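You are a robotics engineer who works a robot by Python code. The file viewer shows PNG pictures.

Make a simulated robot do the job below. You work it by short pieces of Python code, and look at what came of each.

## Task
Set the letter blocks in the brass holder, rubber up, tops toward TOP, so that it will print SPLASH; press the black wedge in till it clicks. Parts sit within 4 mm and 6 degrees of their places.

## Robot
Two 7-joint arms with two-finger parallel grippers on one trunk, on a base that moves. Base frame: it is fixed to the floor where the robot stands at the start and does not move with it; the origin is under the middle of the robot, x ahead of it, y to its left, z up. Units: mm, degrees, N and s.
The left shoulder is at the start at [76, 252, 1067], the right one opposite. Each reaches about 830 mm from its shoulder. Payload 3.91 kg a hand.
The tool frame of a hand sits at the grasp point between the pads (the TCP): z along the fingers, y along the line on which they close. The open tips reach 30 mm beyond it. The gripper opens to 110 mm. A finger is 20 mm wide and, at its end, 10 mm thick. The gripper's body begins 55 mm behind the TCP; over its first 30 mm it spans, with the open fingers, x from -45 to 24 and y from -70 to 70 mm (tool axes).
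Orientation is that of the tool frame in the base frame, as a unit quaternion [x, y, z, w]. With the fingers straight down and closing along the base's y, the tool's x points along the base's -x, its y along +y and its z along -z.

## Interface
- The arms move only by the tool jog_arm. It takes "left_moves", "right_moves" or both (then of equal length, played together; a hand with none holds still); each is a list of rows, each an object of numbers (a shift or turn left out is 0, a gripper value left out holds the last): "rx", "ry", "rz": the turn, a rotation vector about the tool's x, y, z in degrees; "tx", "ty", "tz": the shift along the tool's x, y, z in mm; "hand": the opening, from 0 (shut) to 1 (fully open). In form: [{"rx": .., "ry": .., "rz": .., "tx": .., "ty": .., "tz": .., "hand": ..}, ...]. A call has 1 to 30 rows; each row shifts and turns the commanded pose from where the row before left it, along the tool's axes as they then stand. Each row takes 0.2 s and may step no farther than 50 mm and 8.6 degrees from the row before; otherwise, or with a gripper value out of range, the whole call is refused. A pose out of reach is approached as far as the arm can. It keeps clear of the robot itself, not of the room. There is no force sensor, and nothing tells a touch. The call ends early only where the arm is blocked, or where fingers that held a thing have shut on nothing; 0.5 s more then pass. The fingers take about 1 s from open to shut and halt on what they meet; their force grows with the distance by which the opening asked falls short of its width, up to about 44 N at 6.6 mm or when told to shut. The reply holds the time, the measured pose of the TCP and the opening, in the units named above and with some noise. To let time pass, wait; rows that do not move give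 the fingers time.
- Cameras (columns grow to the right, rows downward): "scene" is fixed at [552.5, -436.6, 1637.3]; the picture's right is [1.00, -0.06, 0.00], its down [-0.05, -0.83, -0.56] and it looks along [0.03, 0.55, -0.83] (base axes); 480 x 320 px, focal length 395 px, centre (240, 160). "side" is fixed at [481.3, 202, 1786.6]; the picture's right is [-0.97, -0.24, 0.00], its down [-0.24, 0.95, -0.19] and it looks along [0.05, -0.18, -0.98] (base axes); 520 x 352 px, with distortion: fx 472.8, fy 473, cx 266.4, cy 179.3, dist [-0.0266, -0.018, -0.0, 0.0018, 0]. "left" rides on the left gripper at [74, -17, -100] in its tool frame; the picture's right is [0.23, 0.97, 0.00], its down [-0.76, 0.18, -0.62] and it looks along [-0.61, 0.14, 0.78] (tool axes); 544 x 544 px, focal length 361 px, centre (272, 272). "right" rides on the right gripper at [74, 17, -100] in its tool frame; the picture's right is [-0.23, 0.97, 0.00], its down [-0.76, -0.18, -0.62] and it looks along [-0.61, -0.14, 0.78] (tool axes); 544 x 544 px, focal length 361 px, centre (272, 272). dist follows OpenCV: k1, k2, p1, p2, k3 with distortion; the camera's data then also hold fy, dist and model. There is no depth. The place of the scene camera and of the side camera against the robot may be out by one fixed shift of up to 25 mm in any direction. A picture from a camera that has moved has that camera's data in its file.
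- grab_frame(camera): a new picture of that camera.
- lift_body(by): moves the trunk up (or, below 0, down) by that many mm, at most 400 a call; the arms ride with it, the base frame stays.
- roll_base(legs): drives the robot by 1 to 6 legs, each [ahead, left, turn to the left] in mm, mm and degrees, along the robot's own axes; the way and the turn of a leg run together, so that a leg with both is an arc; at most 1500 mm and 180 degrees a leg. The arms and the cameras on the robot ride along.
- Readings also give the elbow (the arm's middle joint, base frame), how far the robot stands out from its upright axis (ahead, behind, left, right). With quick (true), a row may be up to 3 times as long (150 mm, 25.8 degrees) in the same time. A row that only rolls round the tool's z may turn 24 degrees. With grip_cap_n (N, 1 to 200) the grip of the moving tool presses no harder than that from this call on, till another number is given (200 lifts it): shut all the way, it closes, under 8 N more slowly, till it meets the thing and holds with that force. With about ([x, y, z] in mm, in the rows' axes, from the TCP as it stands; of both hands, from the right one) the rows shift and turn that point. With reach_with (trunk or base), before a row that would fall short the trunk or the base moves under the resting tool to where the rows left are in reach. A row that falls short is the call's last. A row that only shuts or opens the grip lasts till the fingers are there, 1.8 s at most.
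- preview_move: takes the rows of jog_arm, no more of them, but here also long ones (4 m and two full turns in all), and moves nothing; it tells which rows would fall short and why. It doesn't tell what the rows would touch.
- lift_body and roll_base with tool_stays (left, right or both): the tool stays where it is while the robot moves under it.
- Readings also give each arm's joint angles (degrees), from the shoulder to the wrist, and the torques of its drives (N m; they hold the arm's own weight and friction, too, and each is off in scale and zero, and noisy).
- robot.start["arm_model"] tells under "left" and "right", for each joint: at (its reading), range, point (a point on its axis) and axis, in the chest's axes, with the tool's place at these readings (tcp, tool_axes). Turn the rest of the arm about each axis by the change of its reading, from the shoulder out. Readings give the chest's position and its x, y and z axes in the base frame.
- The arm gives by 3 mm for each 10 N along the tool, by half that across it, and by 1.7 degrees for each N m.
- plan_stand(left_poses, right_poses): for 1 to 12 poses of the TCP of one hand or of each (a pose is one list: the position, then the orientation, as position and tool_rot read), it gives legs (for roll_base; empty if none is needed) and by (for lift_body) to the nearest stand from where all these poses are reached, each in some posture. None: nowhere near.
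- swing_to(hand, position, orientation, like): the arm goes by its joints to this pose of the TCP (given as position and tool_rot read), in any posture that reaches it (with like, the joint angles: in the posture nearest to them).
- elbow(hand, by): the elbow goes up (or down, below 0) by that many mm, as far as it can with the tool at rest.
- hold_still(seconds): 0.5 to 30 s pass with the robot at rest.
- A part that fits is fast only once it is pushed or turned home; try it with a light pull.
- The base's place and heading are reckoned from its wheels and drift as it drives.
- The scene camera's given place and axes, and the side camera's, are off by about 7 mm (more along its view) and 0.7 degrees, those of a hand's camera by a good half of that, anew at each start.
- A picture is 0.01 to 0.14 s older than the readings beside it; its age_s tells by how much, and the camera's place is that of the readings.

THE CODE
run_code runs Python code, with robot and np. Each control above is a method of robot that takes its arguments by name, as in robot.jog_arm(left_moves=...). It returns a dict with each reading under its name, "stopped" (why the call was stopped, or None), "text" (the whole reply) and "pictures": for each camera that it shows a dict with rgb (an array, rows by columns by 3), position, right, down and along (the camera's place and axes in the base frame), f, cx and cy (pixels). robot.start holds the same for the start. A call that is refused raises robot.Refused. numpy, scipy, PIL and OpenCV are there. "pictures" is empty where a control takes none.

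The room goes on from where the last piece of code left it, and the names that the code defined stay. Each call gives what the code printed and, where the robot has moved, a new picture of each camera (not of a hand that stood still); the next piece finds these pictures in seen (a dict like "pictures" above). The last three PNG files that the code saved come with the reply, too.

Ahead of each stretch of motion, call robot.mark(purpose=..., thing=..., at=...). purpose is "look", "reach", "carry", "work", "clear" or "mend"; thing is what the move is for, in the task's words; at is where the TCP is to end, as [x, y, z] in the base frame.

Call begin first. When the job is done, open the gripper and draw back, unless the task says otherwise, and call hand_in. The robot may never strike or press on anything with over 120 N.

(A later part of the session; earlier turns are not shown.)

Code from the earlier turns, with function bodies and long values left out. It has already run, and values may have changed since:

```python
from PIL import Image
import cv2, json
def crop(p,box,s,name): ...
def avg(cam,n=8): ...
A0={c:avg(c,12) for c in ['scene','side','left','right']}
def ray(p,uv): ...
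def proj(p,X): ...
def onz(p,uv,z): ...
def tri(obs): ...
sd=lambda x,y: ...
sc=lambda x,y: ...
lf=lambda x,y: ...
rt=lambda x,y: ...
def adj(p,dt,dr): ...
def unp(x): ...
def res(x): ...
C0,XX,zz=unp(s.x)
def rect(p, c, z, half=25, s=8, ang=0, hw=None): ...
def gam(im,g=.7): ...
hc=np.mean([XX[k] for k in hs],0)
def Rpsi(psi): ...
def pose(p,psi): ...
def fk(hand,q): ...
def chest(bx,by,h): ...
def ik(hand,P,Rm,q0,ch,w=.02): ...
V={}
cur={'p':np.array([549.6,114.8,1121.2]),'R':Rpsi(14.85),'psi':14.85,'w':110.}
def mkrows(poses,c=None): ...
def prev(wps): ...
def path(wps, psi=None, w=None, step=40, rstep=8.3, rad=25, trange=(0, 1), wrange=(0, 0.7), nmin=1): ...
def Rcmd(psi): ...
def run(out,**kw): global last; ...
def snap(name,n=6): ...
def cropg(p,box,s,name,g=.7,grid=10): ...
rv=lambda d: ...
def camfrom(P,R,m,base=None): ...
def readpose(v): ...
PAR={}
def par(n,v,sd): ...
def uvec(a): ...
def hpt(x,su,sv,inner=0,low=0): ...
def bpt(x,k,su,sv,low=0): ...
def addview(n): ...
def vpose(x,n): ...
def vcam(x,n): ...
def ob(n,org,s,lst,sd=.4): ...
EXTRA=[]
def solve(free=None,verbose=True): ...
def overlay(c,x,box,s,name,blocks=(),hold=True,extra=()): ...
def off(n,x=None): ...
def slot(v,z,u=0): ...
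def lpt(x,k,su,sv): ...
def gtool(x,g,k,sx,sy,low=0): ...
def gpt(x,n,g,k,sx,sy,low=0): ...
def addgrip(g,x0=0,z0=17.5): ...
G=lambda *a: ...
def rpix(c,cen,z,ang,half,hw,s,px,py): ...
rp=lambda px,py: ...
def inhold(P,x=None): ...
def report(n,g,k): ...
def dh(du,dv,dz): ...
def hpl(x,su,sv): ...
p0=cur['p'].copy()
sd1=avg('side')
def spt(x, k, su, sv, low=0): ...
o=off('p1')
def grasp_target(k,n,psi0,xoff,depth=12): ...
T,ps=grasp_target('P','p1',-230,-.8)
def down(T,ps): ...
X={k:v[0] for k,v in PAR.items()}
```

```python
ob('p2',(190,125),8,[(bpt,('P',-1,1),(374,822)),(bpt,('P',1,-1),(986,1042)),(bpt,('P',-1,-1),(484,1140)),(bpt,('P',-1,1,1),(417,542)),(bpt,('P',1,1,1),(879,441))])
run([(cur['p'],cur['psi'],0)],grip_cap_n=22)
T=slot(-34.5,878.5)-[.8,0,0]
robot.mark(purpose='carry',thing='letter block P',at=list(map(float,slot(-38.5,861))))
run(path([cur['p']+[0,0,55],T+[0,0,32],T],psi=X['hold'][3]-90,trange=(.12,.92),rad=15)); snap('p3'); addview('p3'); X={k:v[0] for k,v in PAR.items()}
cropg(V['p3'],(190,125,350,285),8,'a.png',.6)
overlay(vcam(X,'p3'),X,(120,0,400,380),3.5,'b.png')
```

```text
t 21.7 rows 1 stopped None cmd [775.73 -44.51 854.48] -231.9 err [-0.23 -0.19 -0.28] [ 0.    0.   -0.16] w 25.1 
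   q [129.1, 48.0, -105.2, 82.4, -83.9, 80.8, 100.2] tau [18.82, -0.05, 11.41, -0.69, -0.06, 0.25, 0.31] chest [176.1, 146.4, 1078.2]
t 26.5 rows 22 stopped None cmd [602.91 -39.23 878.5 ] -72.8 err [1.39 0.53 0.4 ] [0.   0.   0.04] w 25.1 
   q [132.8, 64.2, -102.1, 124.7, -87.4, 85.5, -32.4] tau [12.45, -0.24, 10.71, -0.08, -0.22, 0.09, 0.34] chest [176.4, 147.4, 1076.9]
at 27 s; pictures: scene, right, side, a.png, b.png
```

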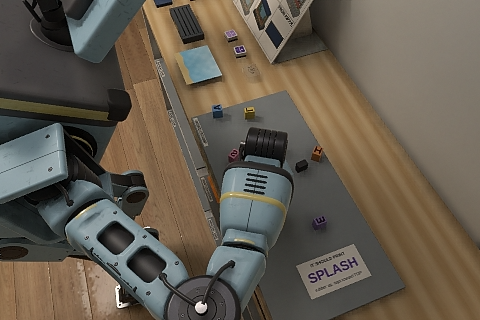

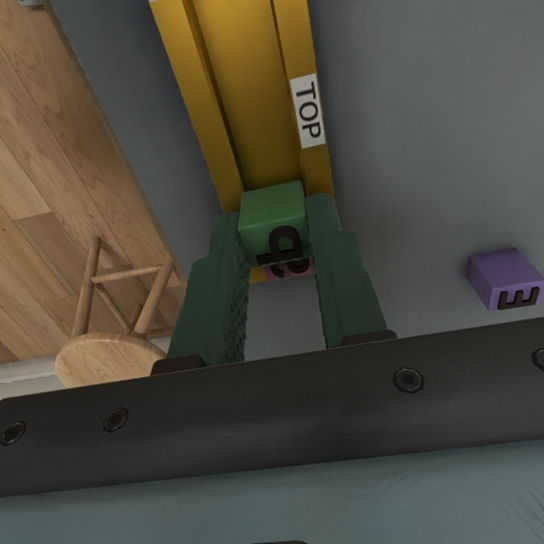

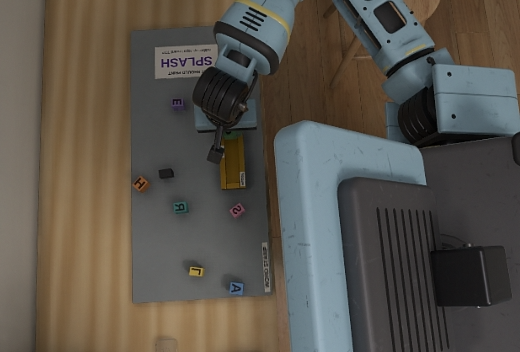

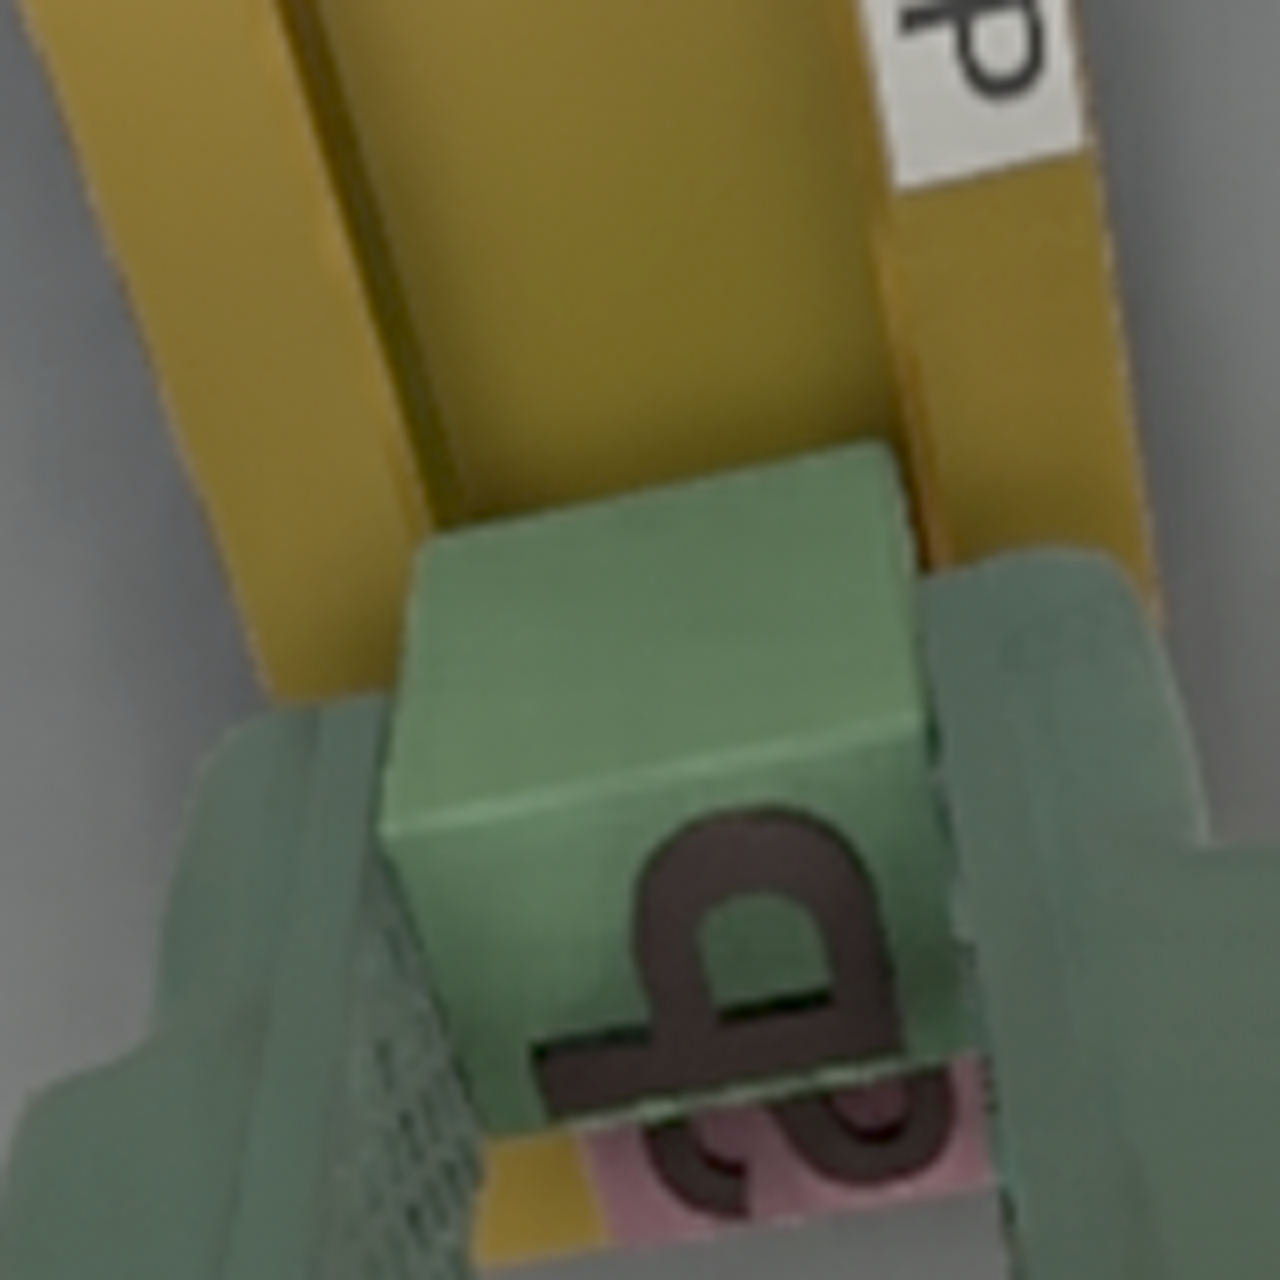

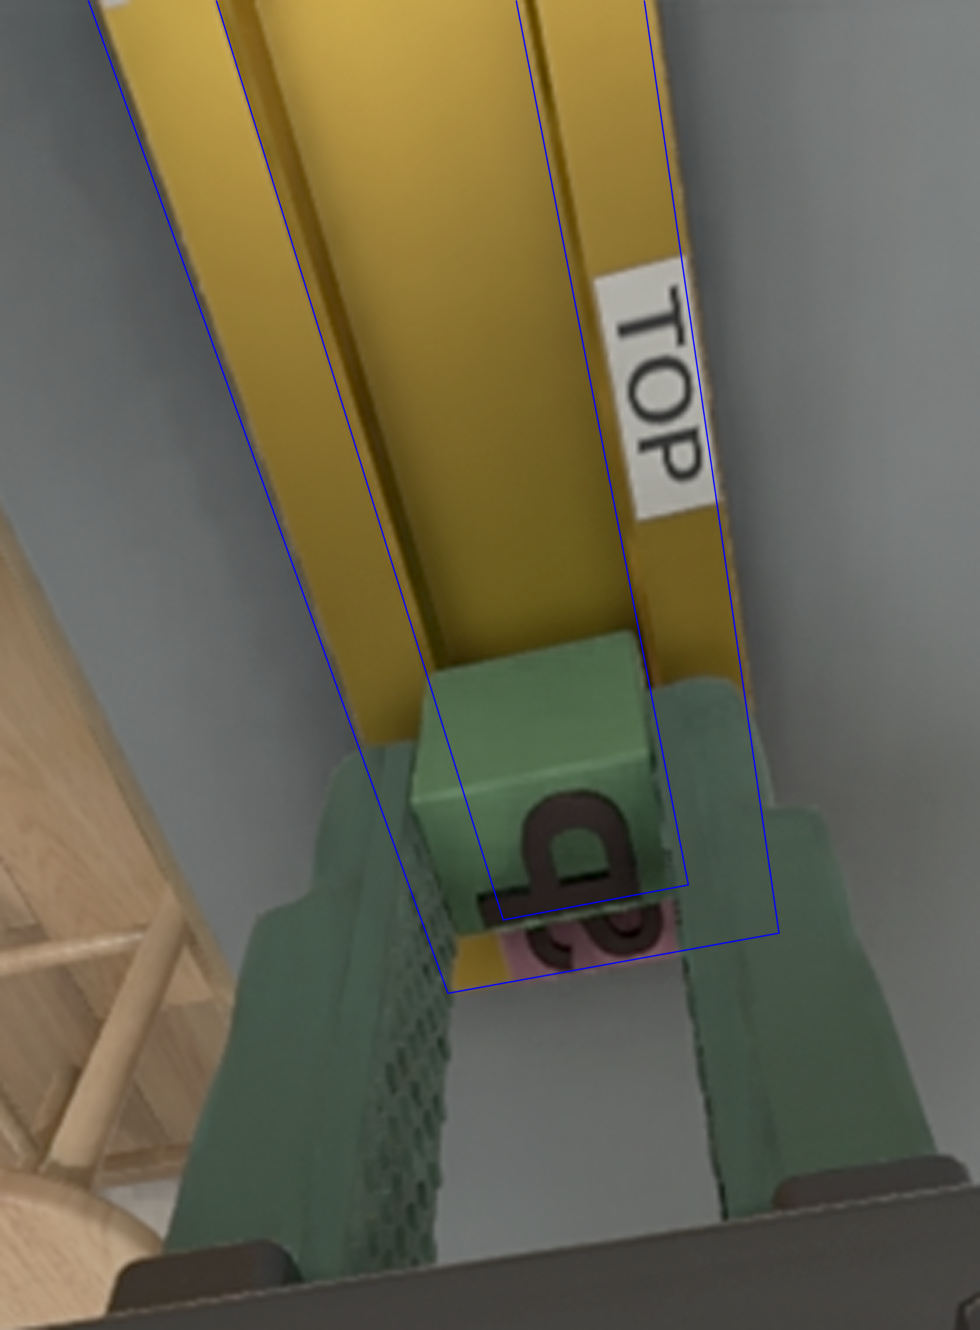

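```python
from scipy.ndimage import map_coordinates, gaussian_filter1d
def edgepts(n,side,vs,show=False):
    c=vcam(X,n); im=V[n]['rgb'].astype(float); ch=(im[...,0]-im[...,2]); out=[]
    for v in vs:
        us=np.linspace(21.5,29,76); P=np.array([slot(v,X['hold'][2],side*u) for u in us]); uv=proj(c,P)
        pr=np.mean([map_coordinates(ch,(proj(c,P+dh(0,d,0))-.5)[:,::-1].T,order=1) for d in (-1,-.5,0,.5,1)],0)
        hi,lo=pr[:12].mean(),pr[-12:].mean()
        if hi-lo<25 or uv.min()<1: continue
        th=(hi+lo)/2; i=np.nonzero(pr>th)[0].max(); f=(pr[i]-th)/(pr[i]-pr[i+1]); out.append(uv[i]+(uv[i+1]-uv[i])*f)
    return np.array(out)
EDG=[]
par('ew',[25.1],1.)
def edge_res(x):
    r=[np.zeros(0)]; h=x['hold']; u,v=uvec(h[3])
    for n,side,uv in EDG:
        c=vcam(x,n); d=np.outer((uv[:,0]-272)/361.1,c['right'])+np.outer((uv[:,1]-272)/361.1,c['down'])+c['along']
        P=c['position']+d*((h[2]-.5-c['position'][2])/d[:,2])[:,None]
        r.append(((P-h[:3])@u-side*x['ew'][0])/.2)
    return np.concatenate(r)
EXTRA.append(edge_res)
def addedges(n,near,far):
    for s,vs in ((-1,near),(1,far)):
        e=edgepts(n,s,vs); print(s,len(e))
        if len(e): EDG.append((n,s,e))
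addedges('p3',range(-26,42,6),[-27,-23,-19,19,24,29,34,38])
addgrip('gP',-.5,17.5); G=lambda *a:(gpt,('p3','gP','P')+a)
ob('p3',(190,125),8,[(*G(1,-1),(381,830)),(*G(1,1),(925,713)),(*G(1,-1,1),(423,536)),(*G(1,1,1),(886,435)),(*G(-1,-1),(484,1142)),(*G(-1,1),(985,1052)),(lpt,('lab',-1,-1),(896,191)),(lpt,('lab',1,-1),(1086,149))])
ob('p3',(120,0),3.5,[(lpt,('lab',-1,1),(594,279)),(lpt,('lab',1,1),(687,256))])
X=solve(verbose=False); print(X['m'],X['hold'],X['blk'],X['P'],X['ew'],X['p3'],X['iS']); print(edge_res(X)*.2); report('p3','gP','P')
```

```text
-1 12
1 6
cost 138.19597438238543 496
[-0.01 -1.65  3.55 -0.08  0.29  0.02] [593.68  -6.45 827.83  17.23  78.59  25.1   67.03  13.53  19.38  13.83] [837.36  12.74  28.86] [ 775.3   -44.67 -142.04    9.48] [25.29] [-0.79  0.66  0.26  0.01  0.02  0.04] [  0.32 -57.51  -0.48   8.61]
[ 0.06 -0.03  0.05  0.02  0.04 -0.06  0.04 -0.03 -0.01  0.   -0.02 -0.02
  0.02  0.02  0.01 -0.03  0.01  0.01]
bottom [ -0.55 -33.87   4.04] top [ -0.65 -34.3   32.9 ] yaw -0.07 off [ 0.38  0.17  0.05 -0.03  0.08 -0.04] grip [-0.3  -0.14 17.82  0.86 -0.28]
at 27 s; pictures: none, as the robot has not moved
```

```python
def insert(b,yaw,vT,zT=-13.7,vnow=None):
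    p0=cur['p'].copy(); ps=cur['psi']-yaw; du=-b[0]; dv=vT-(b[1] if vnow is None else vnow); z0=b[2]
    return [(p0+dh(du,0,2-z0),ps,None),(p0+dh(du,0,-1.5-z0),ps,None),(p0+dh(du,dv*.1,-7-z0),ps,None),(p0+dh(du,dv*.4,-11.7-z0),ps,None),(p0+dh(du,dv*.85,-12.8-z0),ps,None),(p0+dh(du,dv,zT-z0),ps,None)]
b,yaw=report('p3','gP','P')
run(insert(b,yaw,-39.3,vnow=-34.05)); snap('p4'); addview('p4'); X={k:v[0] for k,v in PAR.items()}
cropg(V['p4'],(190,100,360,300),7,'a.png',.6)
```

```text
bottom [ -0.55 -33.87   4.04] top [ -0.65 -34.3   32.9 ] yaw -0.07 off [ 0.38  0.17  0.05 -0.03  0.08 -0.04] grip [-0.3  -0.14 17.82  0.86 -0.28]
t 28.0 rows 6 stopped None cmd [604.99 -44.08 860.76] -72.7 err [ 1.81 -0.22  1.14] [ 0.    0.   -0.19] w 25.1 
   q [130.8, 64.8, -102.9, 124.4, -89.7, 83.8, -33.0] tau [13.03, -0.38, 10.49, -0.01, -0.31, 0.52, 0.36] chest [176.2, 147.5, 1076.9]
at 28 s; pictures: scene, right, side, a.png
```

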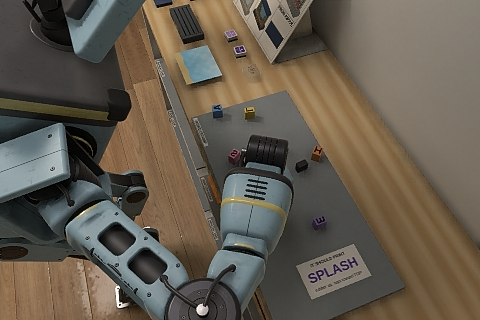

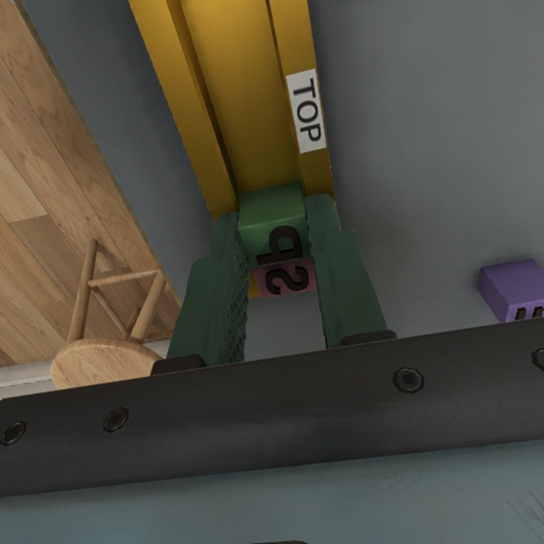

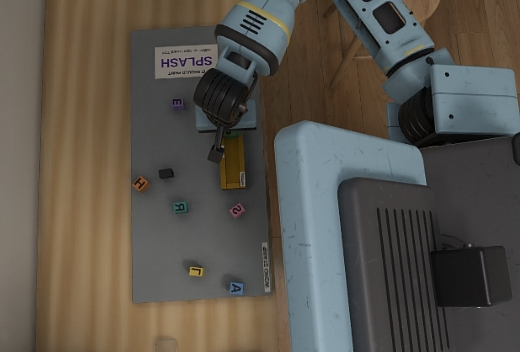

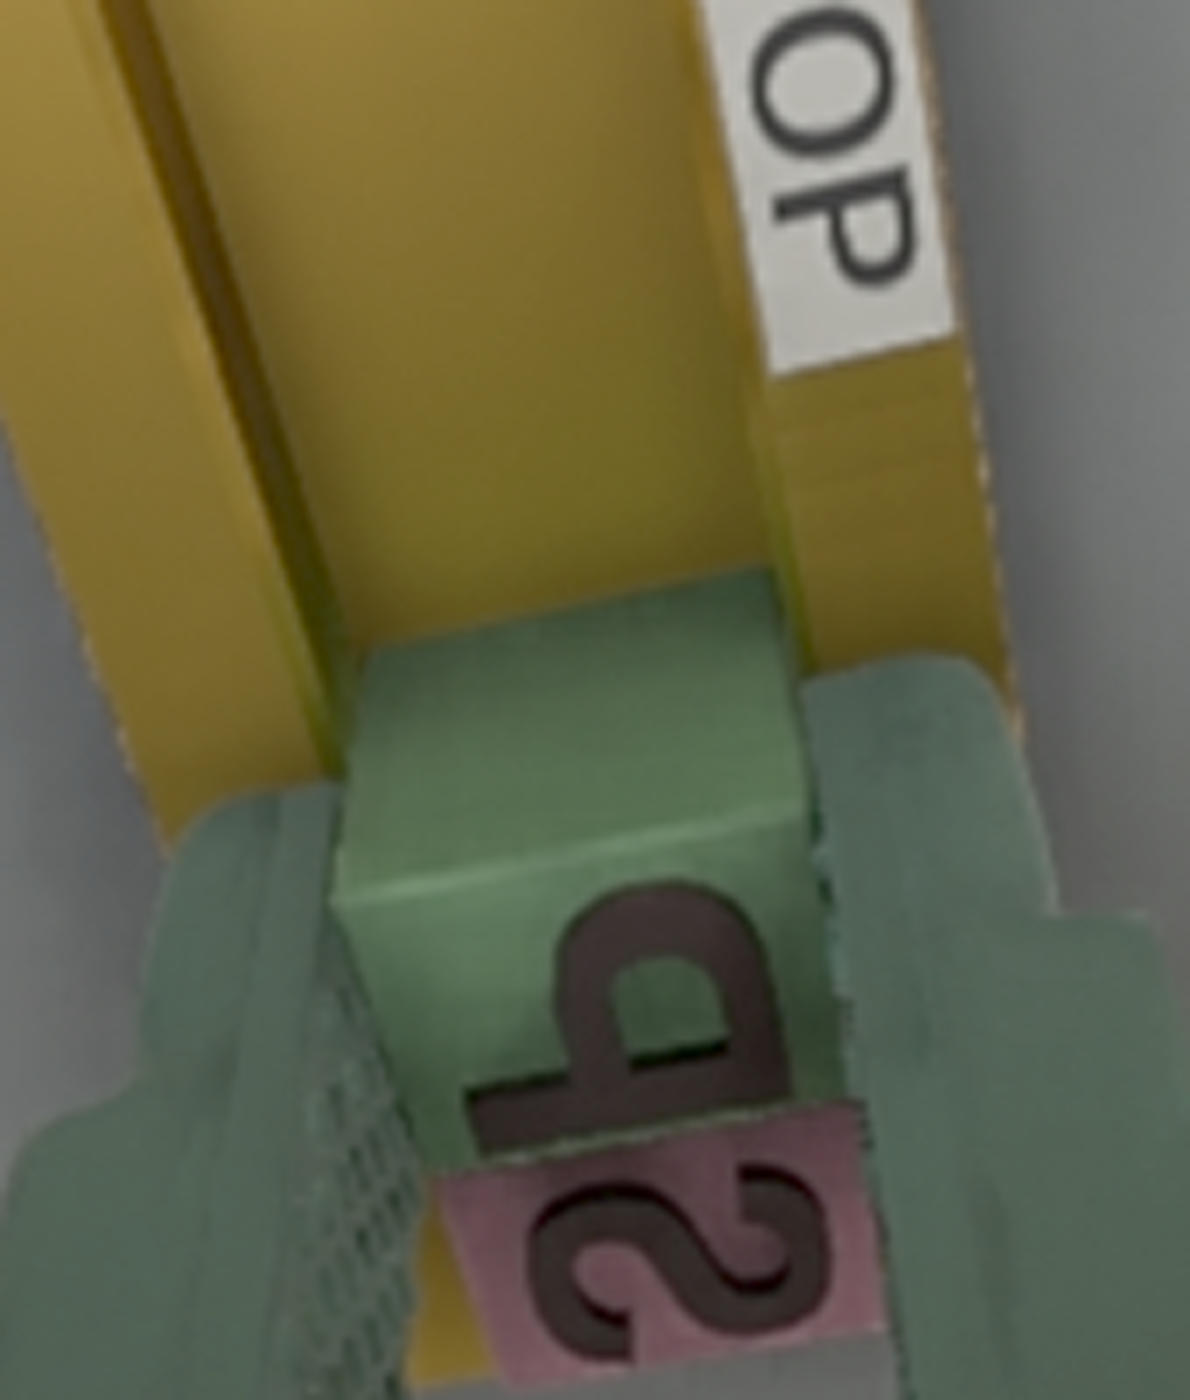

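```python
def labcorners(n,k='lab'):
    c=vcam(X,n); im=V[n]['rgb'].astype(float); ch=im.mean(2)
    sq=[(-1,-1),(1,-1),(1,1),(-1,1)]; Cn=proj(c,[lpt(X,k,*a) for a in sq])
    for it in range(2):
        Ls=[]
        for i in range(4):
            a,b=Cn[i],Cn[(i+1)%4]; t=(b-a)/np.linalg.norm(b-a); nn=np.array([-t[1],t[0]]); nn*=np.sign(nn@(a-Cn.mean(0))); pts=[]
            for f in np.linspace(.25,.75,9):
                s=np.arange(-6,6,.1) if it==0 else np.arange(-2,2,.1); q=a+(b-a)*f+np.outer(s,nn)
                if it==0:
                    pr=map_coordinates(im[...,2],(q-.5)[:,::-1].T,order=1); j=np.nonzero(pr>.8*pr.max())[0].max()
                else:
                    pr=map_coordinates(ch,(q-.5)[:,::-1].T,order=3); j=np.argmin(np.gradient(gaussian_filter1d(pr,4)))
                pts.append(q[j])
            l=cv2.fitLine(np.float32(pts),cv2.DIST_L1,0,.01,.01).ravel(); Ls.append(np.cross([l[2],l[3],1.],[l[2]+l[0],l[3]+l[1],1.]))
        Cn=np.array([(lambda z:z[:2]/z[2])(np.cross(Ls[i-1],Ls[i])) for i in range(4)])
    return [(lpt,(k,)+a,tuple(p)) for a,p in zip(sq,Cn)]
robot.mark(purpose='clear',thing='letter block P',at=list(map(float,cur['p']+[0,0,40])))
run([(cur['p'],cur['psi'],42)]); snap('p5'); addview('p5'); X={k:v[0] for k,v in PAR.items()}
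cropg(V['p5'],(190,150,350,310),8,'b.png',.6)
print([np.round(a[2],1) for a in labcorners('p3')],[np.round(a[2],1) for a in labcorners('p5')])
T,ps=grasp_target('L','v6',-83,-2.4); T[2]=880
robot.mark(purpose='reach',thing='letter block L',at=[float(T[0]),float(T[1]),856])
run(path([cur['p']+[0,0,45],T+[0,0,22],T],psi=ps,trange=(.15,.95),rad=18)); snap('l1'); addview('l1'); X={k:v[0] for k,v in PAR.items()}
overlay(vcam(X,'l1'),X,(190,125,350,285),8,'a.png',['L'],False)
```

```text
t 28.6 rows 1 stopped None cmd [604.99 -44.08 860.76] -72.7 err [ 1.81 -0.42  0.94] [ 0.    0.   -0.19] w 42.3 
   q [130.8, 64.8, -102.9, 124.4, -89.7, 83.8, -33.0] tau [13.32, -0.85, 10.54, -0.03, -0.05, 0.23, 0.27] chest [176.2, 147.3, 1076.9]
[array([302.2, 148.8]), array([325.8, 143.2]), array([315.5,  73.2]), array([289.7,  79.7])] [array([301., 153.]), array([327., 147.]), array([316. ,  67.6]), array([286.3,  75.3])]
t 31.2 rows 11 stopped None cmd [599.74 252.93 880.  ] -83.5 err [ 0.86 -0.83  1.5 ] [-0.33  0.14 -0.14] w 42.3 
   q [129.4, 12.9, -98.5, 92.1, -82.9, 83.3, -3.4] tau [18.54, 2.0, 11.23, -0.47, -0.25, 0.17, 0.22] chest [177.7, 145.7, 1078.5]
at 31 s; pictures: scene, right, side, b.png, a.png
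```

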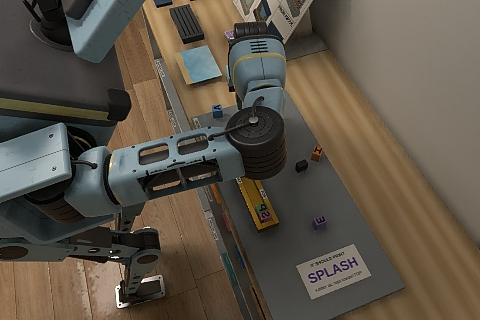

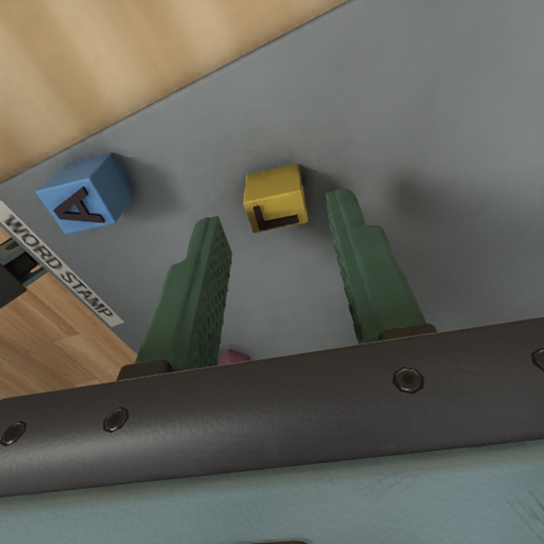

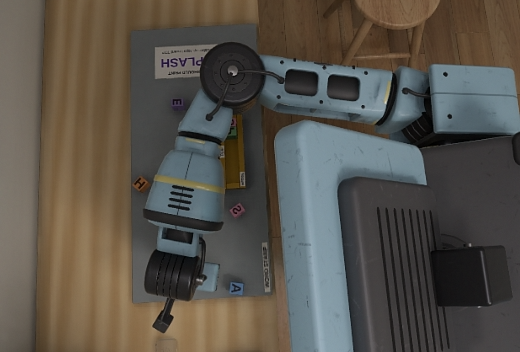

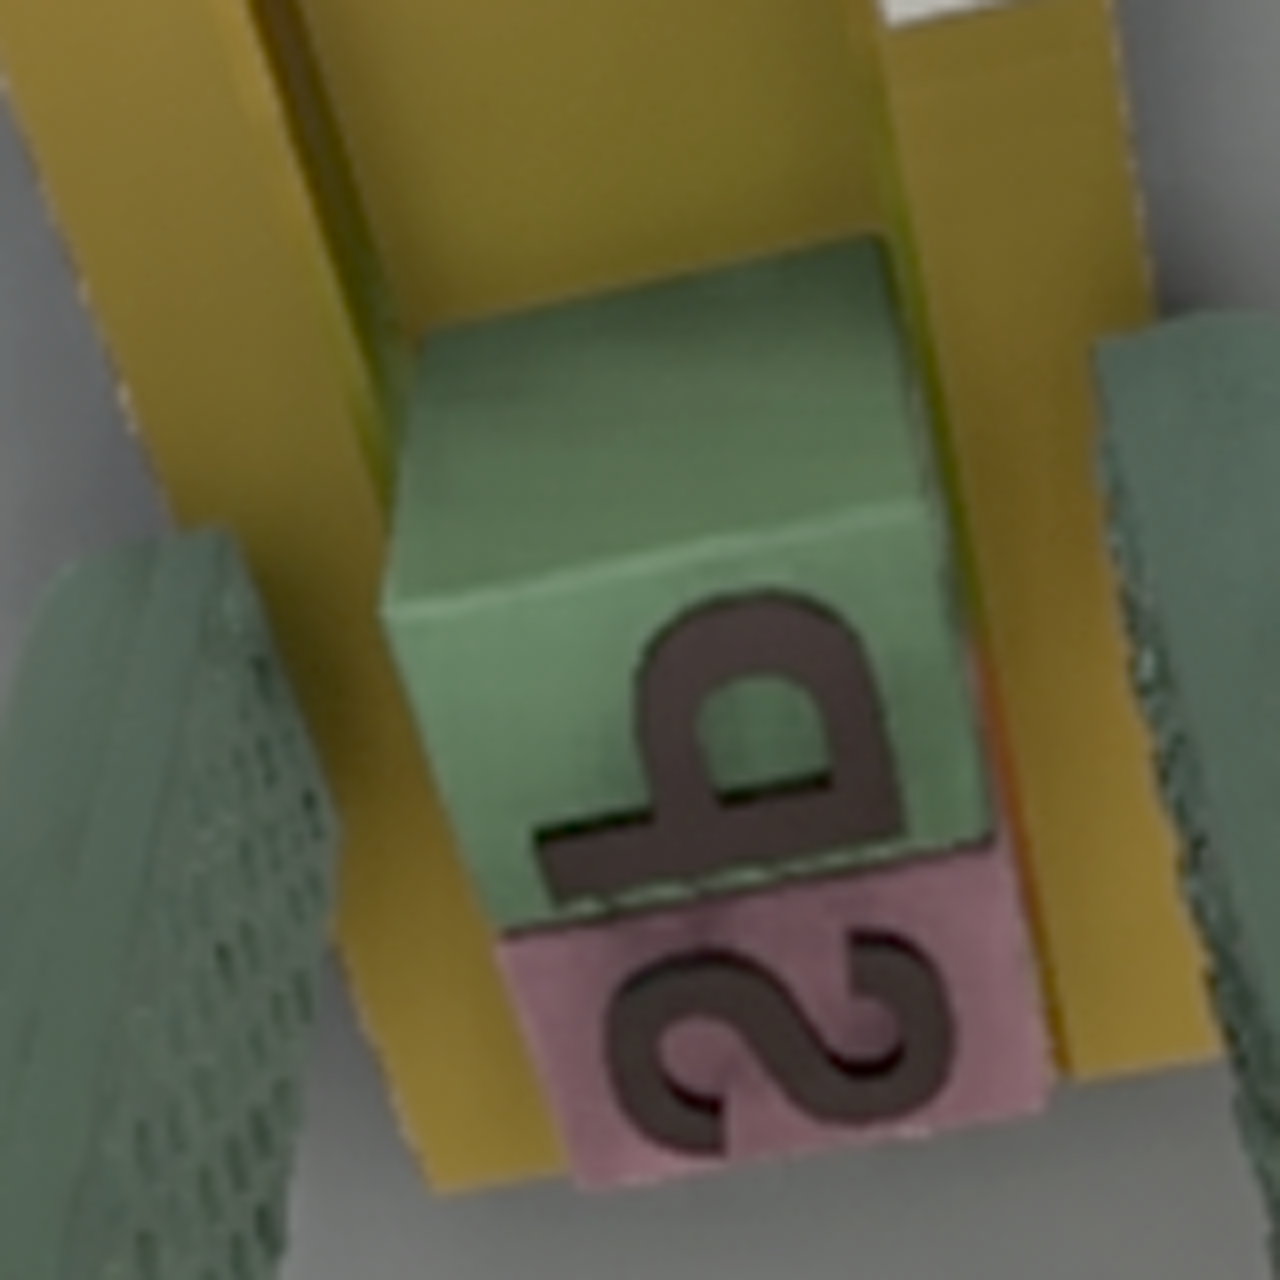

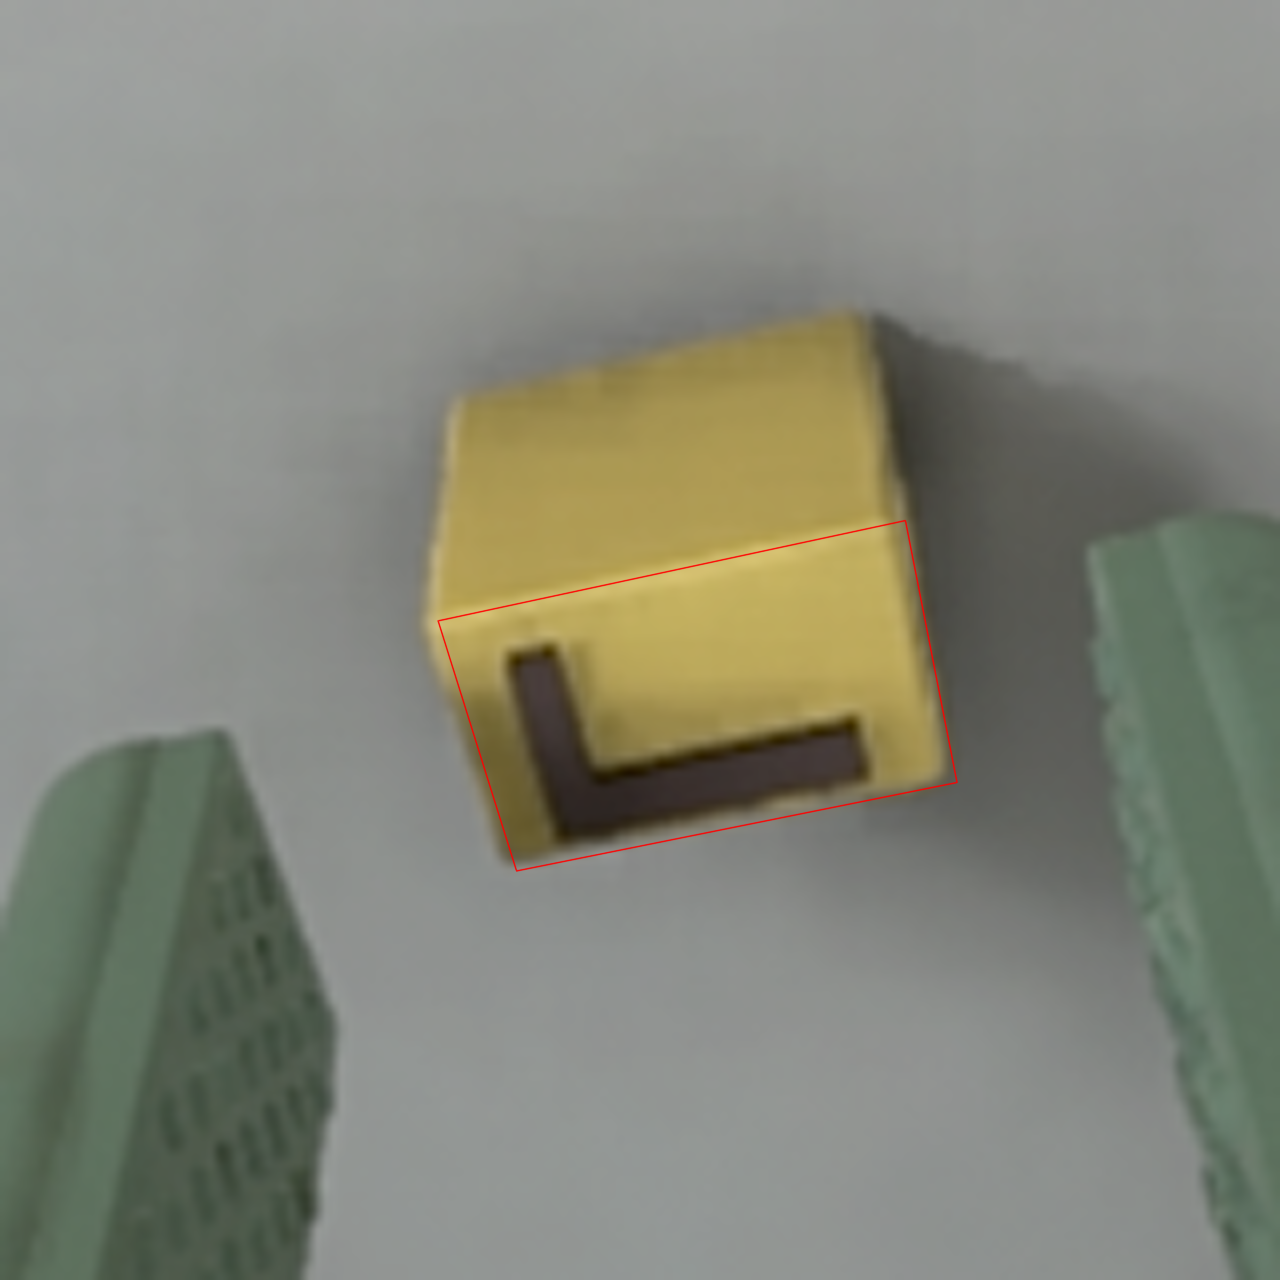

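```python
par('iP',[0,-39.2,0,9.5],np.array([1,2,1,.15]))
ob('p5',(0,0),1,labcorners('p5')); addedges('p5',range(-30,30,6),[-30,-25,-19,19,24])
ob('p5',(190,150),8,[(spt,('iP',-1,1),(381,612)),(spt,('iP',1,1),(927,499)),(spt,('iP',1,-1),(990,835)),(spt,('iP',-1,-1),(492,932)),(spt,('iP',-1,1,1),(422,332)),(spt,('iP',1,1,1),(884,231)),
(spt,('iS',-1,-1),(579,1194)),(spt,('iS',1,-1),(1053,1105)),(hpt,(-1,-1),(434,1197))])
ob('l1',(190,125),8,[(bpt,('L',-1,1),(421,618)),(bpt,('L',1,1),(897,519)),(bpt,('L',1,-1),(945,776)),(bpt,('L',-1,-1),(502,864)),(bpt,('L',-1,1,1),(450,397)),(bpt,('L',1,1,1),(865,308))])
X=solve(verbose=False); print(X['m'],X['hold'],X['blk'],X['L'],X['iS'],X['iP'],off('p5'))
T,ps=grasp_target('L','l1',-83,-2.4); print(T,ps)
run(down(T,ps)); snap('l2'); addview('l2'); X={k:v[0] for k,v in PAR.items()}
overlay(vcam(X,'l2'),X,(190,125,350,285),6,'a.png',['L'],False)
cropg(V['l1'],(25,140,145,245),8,'b.png',.7)
```

```text
-1 10
1 5
cost 151.5110682111945 571
[ 0.09 -1.73  3.5  -0.1   0.27  0.01] [593.74  -6.55 827.87  17.24  78.61  25.09  67.05  13.53  19.37  13.68] [837.42  12.76  28.91] [600.45 249.67   6.37   8.1 ] [  0.35 -57.7   -0.28   8.62] [  0.22 -38.82  -0.07   9.53] [ 0.44  0.62  1.04 -0.02 -0.01 -0.23]
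[599.17 253.25 854.09] -83.51393411881186
t 32.4 rows 3 stopped None cmd [599.17 253.25 854.09] -83.5 err [ 1.33 -0.75  0.71] [-0.26  0.23 -0.16] w 42.3 
   q [127.0, 12.7, -100.0, 91.9, -85.3, 81.2, -3.2] tau [20.43, 1.63, 11.54, -0.28, -0.11, 0.22, 0.28] chest [177.6, 145.9, 1078.5]
at 32 s; pictures: scene, right, side, a.png, b.png
```

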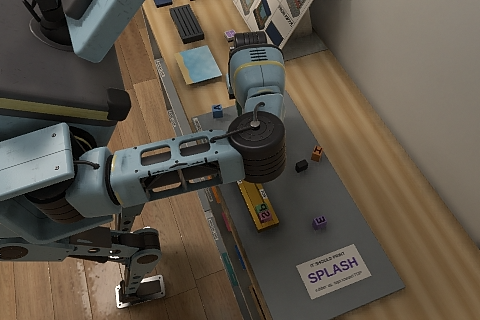

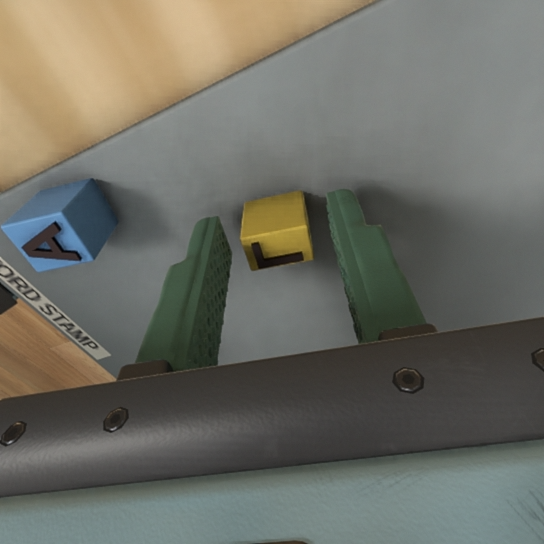

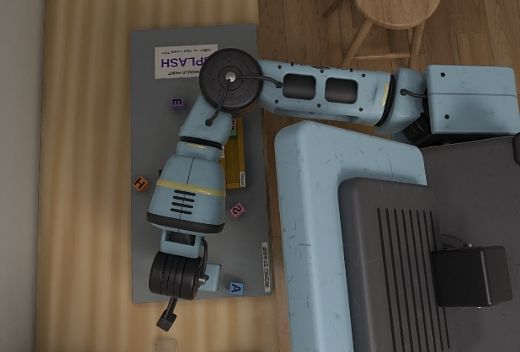

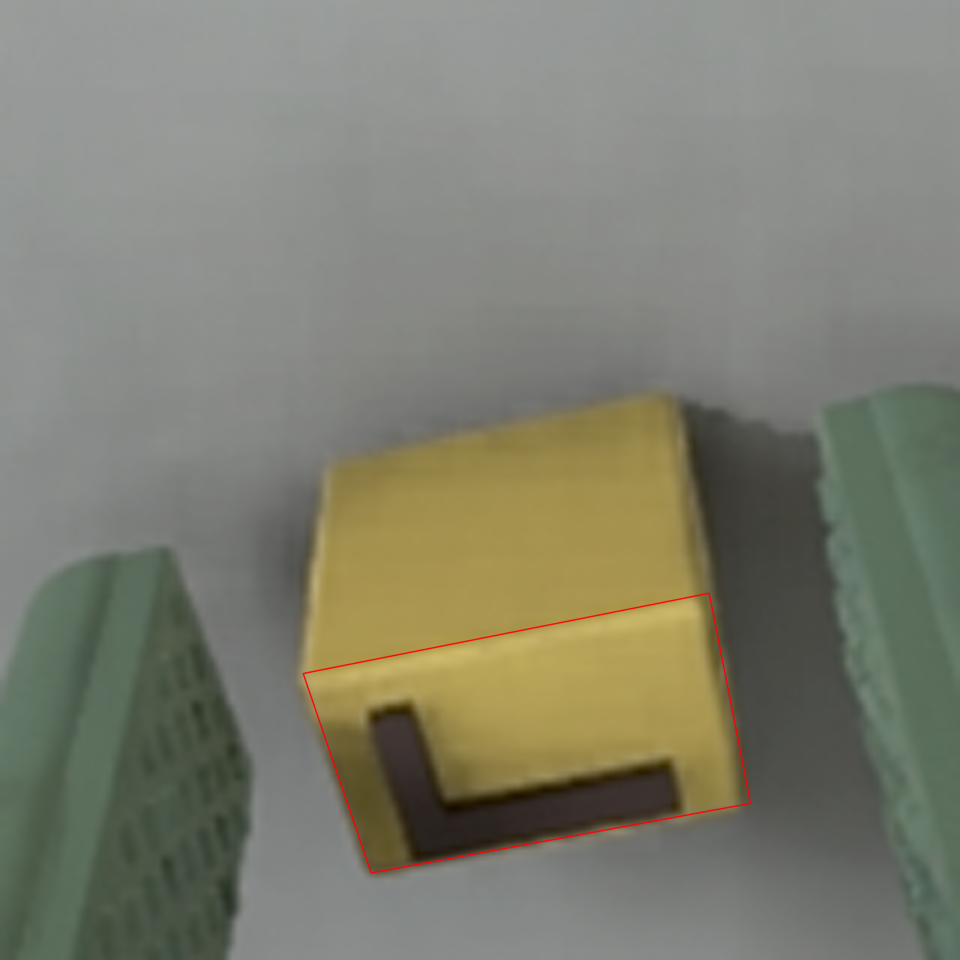

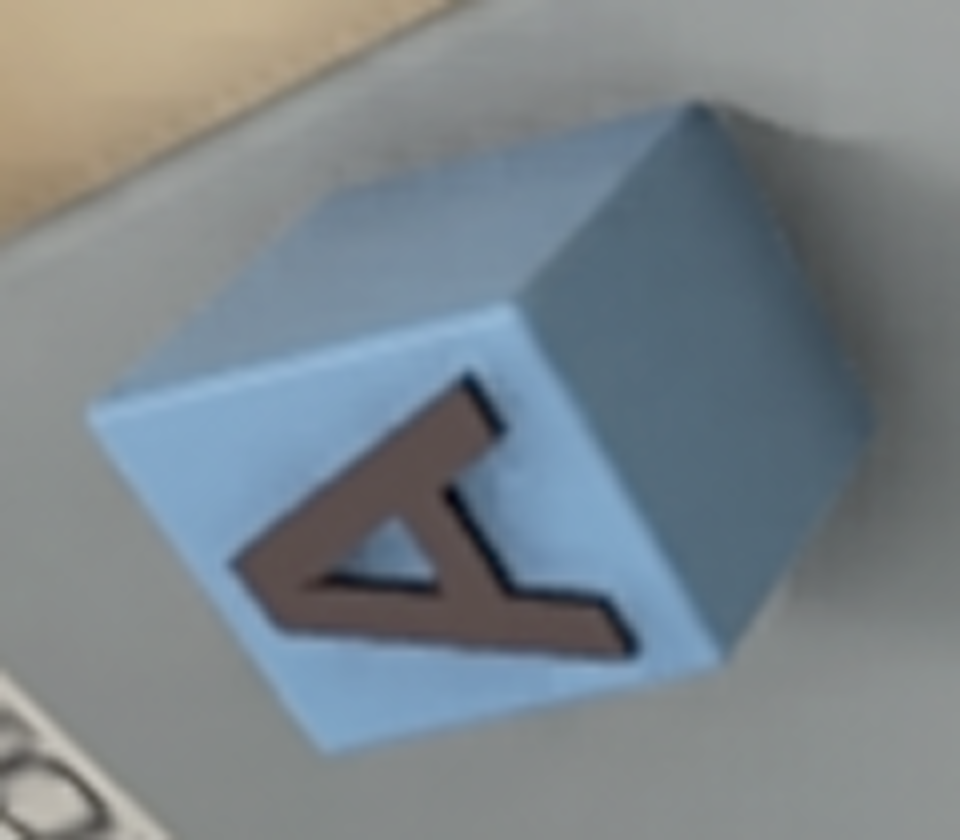

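```python
PAR['A'][0][2]=PAR['A'][1][2]=7
ob('l1',(25,140),8,[(bpt,('A',-1,1),(80,412)),(bpt,('A',1,1),(513,298)),(bpt,('A',1,-1),(725,667)),(bpt,('A',-1,-1),(323,760)),(bpt,('A',1,1,1),(700,95)),(bpt,('A',1,-1,1),(876,420))])
X=solve(['A'])
run([(cur['p'],cur['psi'],0)],grip_cap_n=22)
o=off('p3'); T=slot(-14.4,878)-o[:3]*[1,1,0]
robot.mark(purpose='carry',thing='letter block L',at=list(map(float,slot(-19,861))))
run(path([cur['p']+[0,0,55],T+[0,0,30],T],psi=X['hold'][3]-90,trange=(.12,.92),rad=15)); snap('l3'); addview('l3'); X={k:v[0] for k,v in PAR.items()}
cropg(V['l3'],(190,125,350,285),8,'a.png',.6)
overlay(vcam(X,'l3'),X,(120,0,400,380),3.5,'b.png')
```

```text
A [514.57 262.31   7.37  11.02] +- [0.1  0.1  0.31 0.09]
cost 134.56868572430182 406
t 33.8 rows 1 stopped None cmd [599.17 253.25 854.09] -83.5 err [1.83 0.15 0.81] [-0.26  0.23 -0.16] w 25.2 
   q [127.0, 12.7, -99.9, 91.9, -85.3, 81.3, -3.2] tau [19.36, 1.47, 11.09, -0.52, -0.16, 0.2, 0.3] chest [177.6, 145.9, 1078.5]
t 36.4 rows 11 stopped None cmd [597.52 -20.25 878.  ] -72.8 err [ 0.58 -0.45  0.7 ] [ 0.16  0.02 -0.16] w 24.9 
   q [132.8, 61.3, -101.3, 125.3, -87.0, 85.4, -29.0] tau [13.67, -0.87, 10.59, -0.07, -0.08, 0.21, 0.28] chest [176.0, 146.6, 1073.6]
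at 36 s; pictures: scene, right, side, a.png, b.png
```

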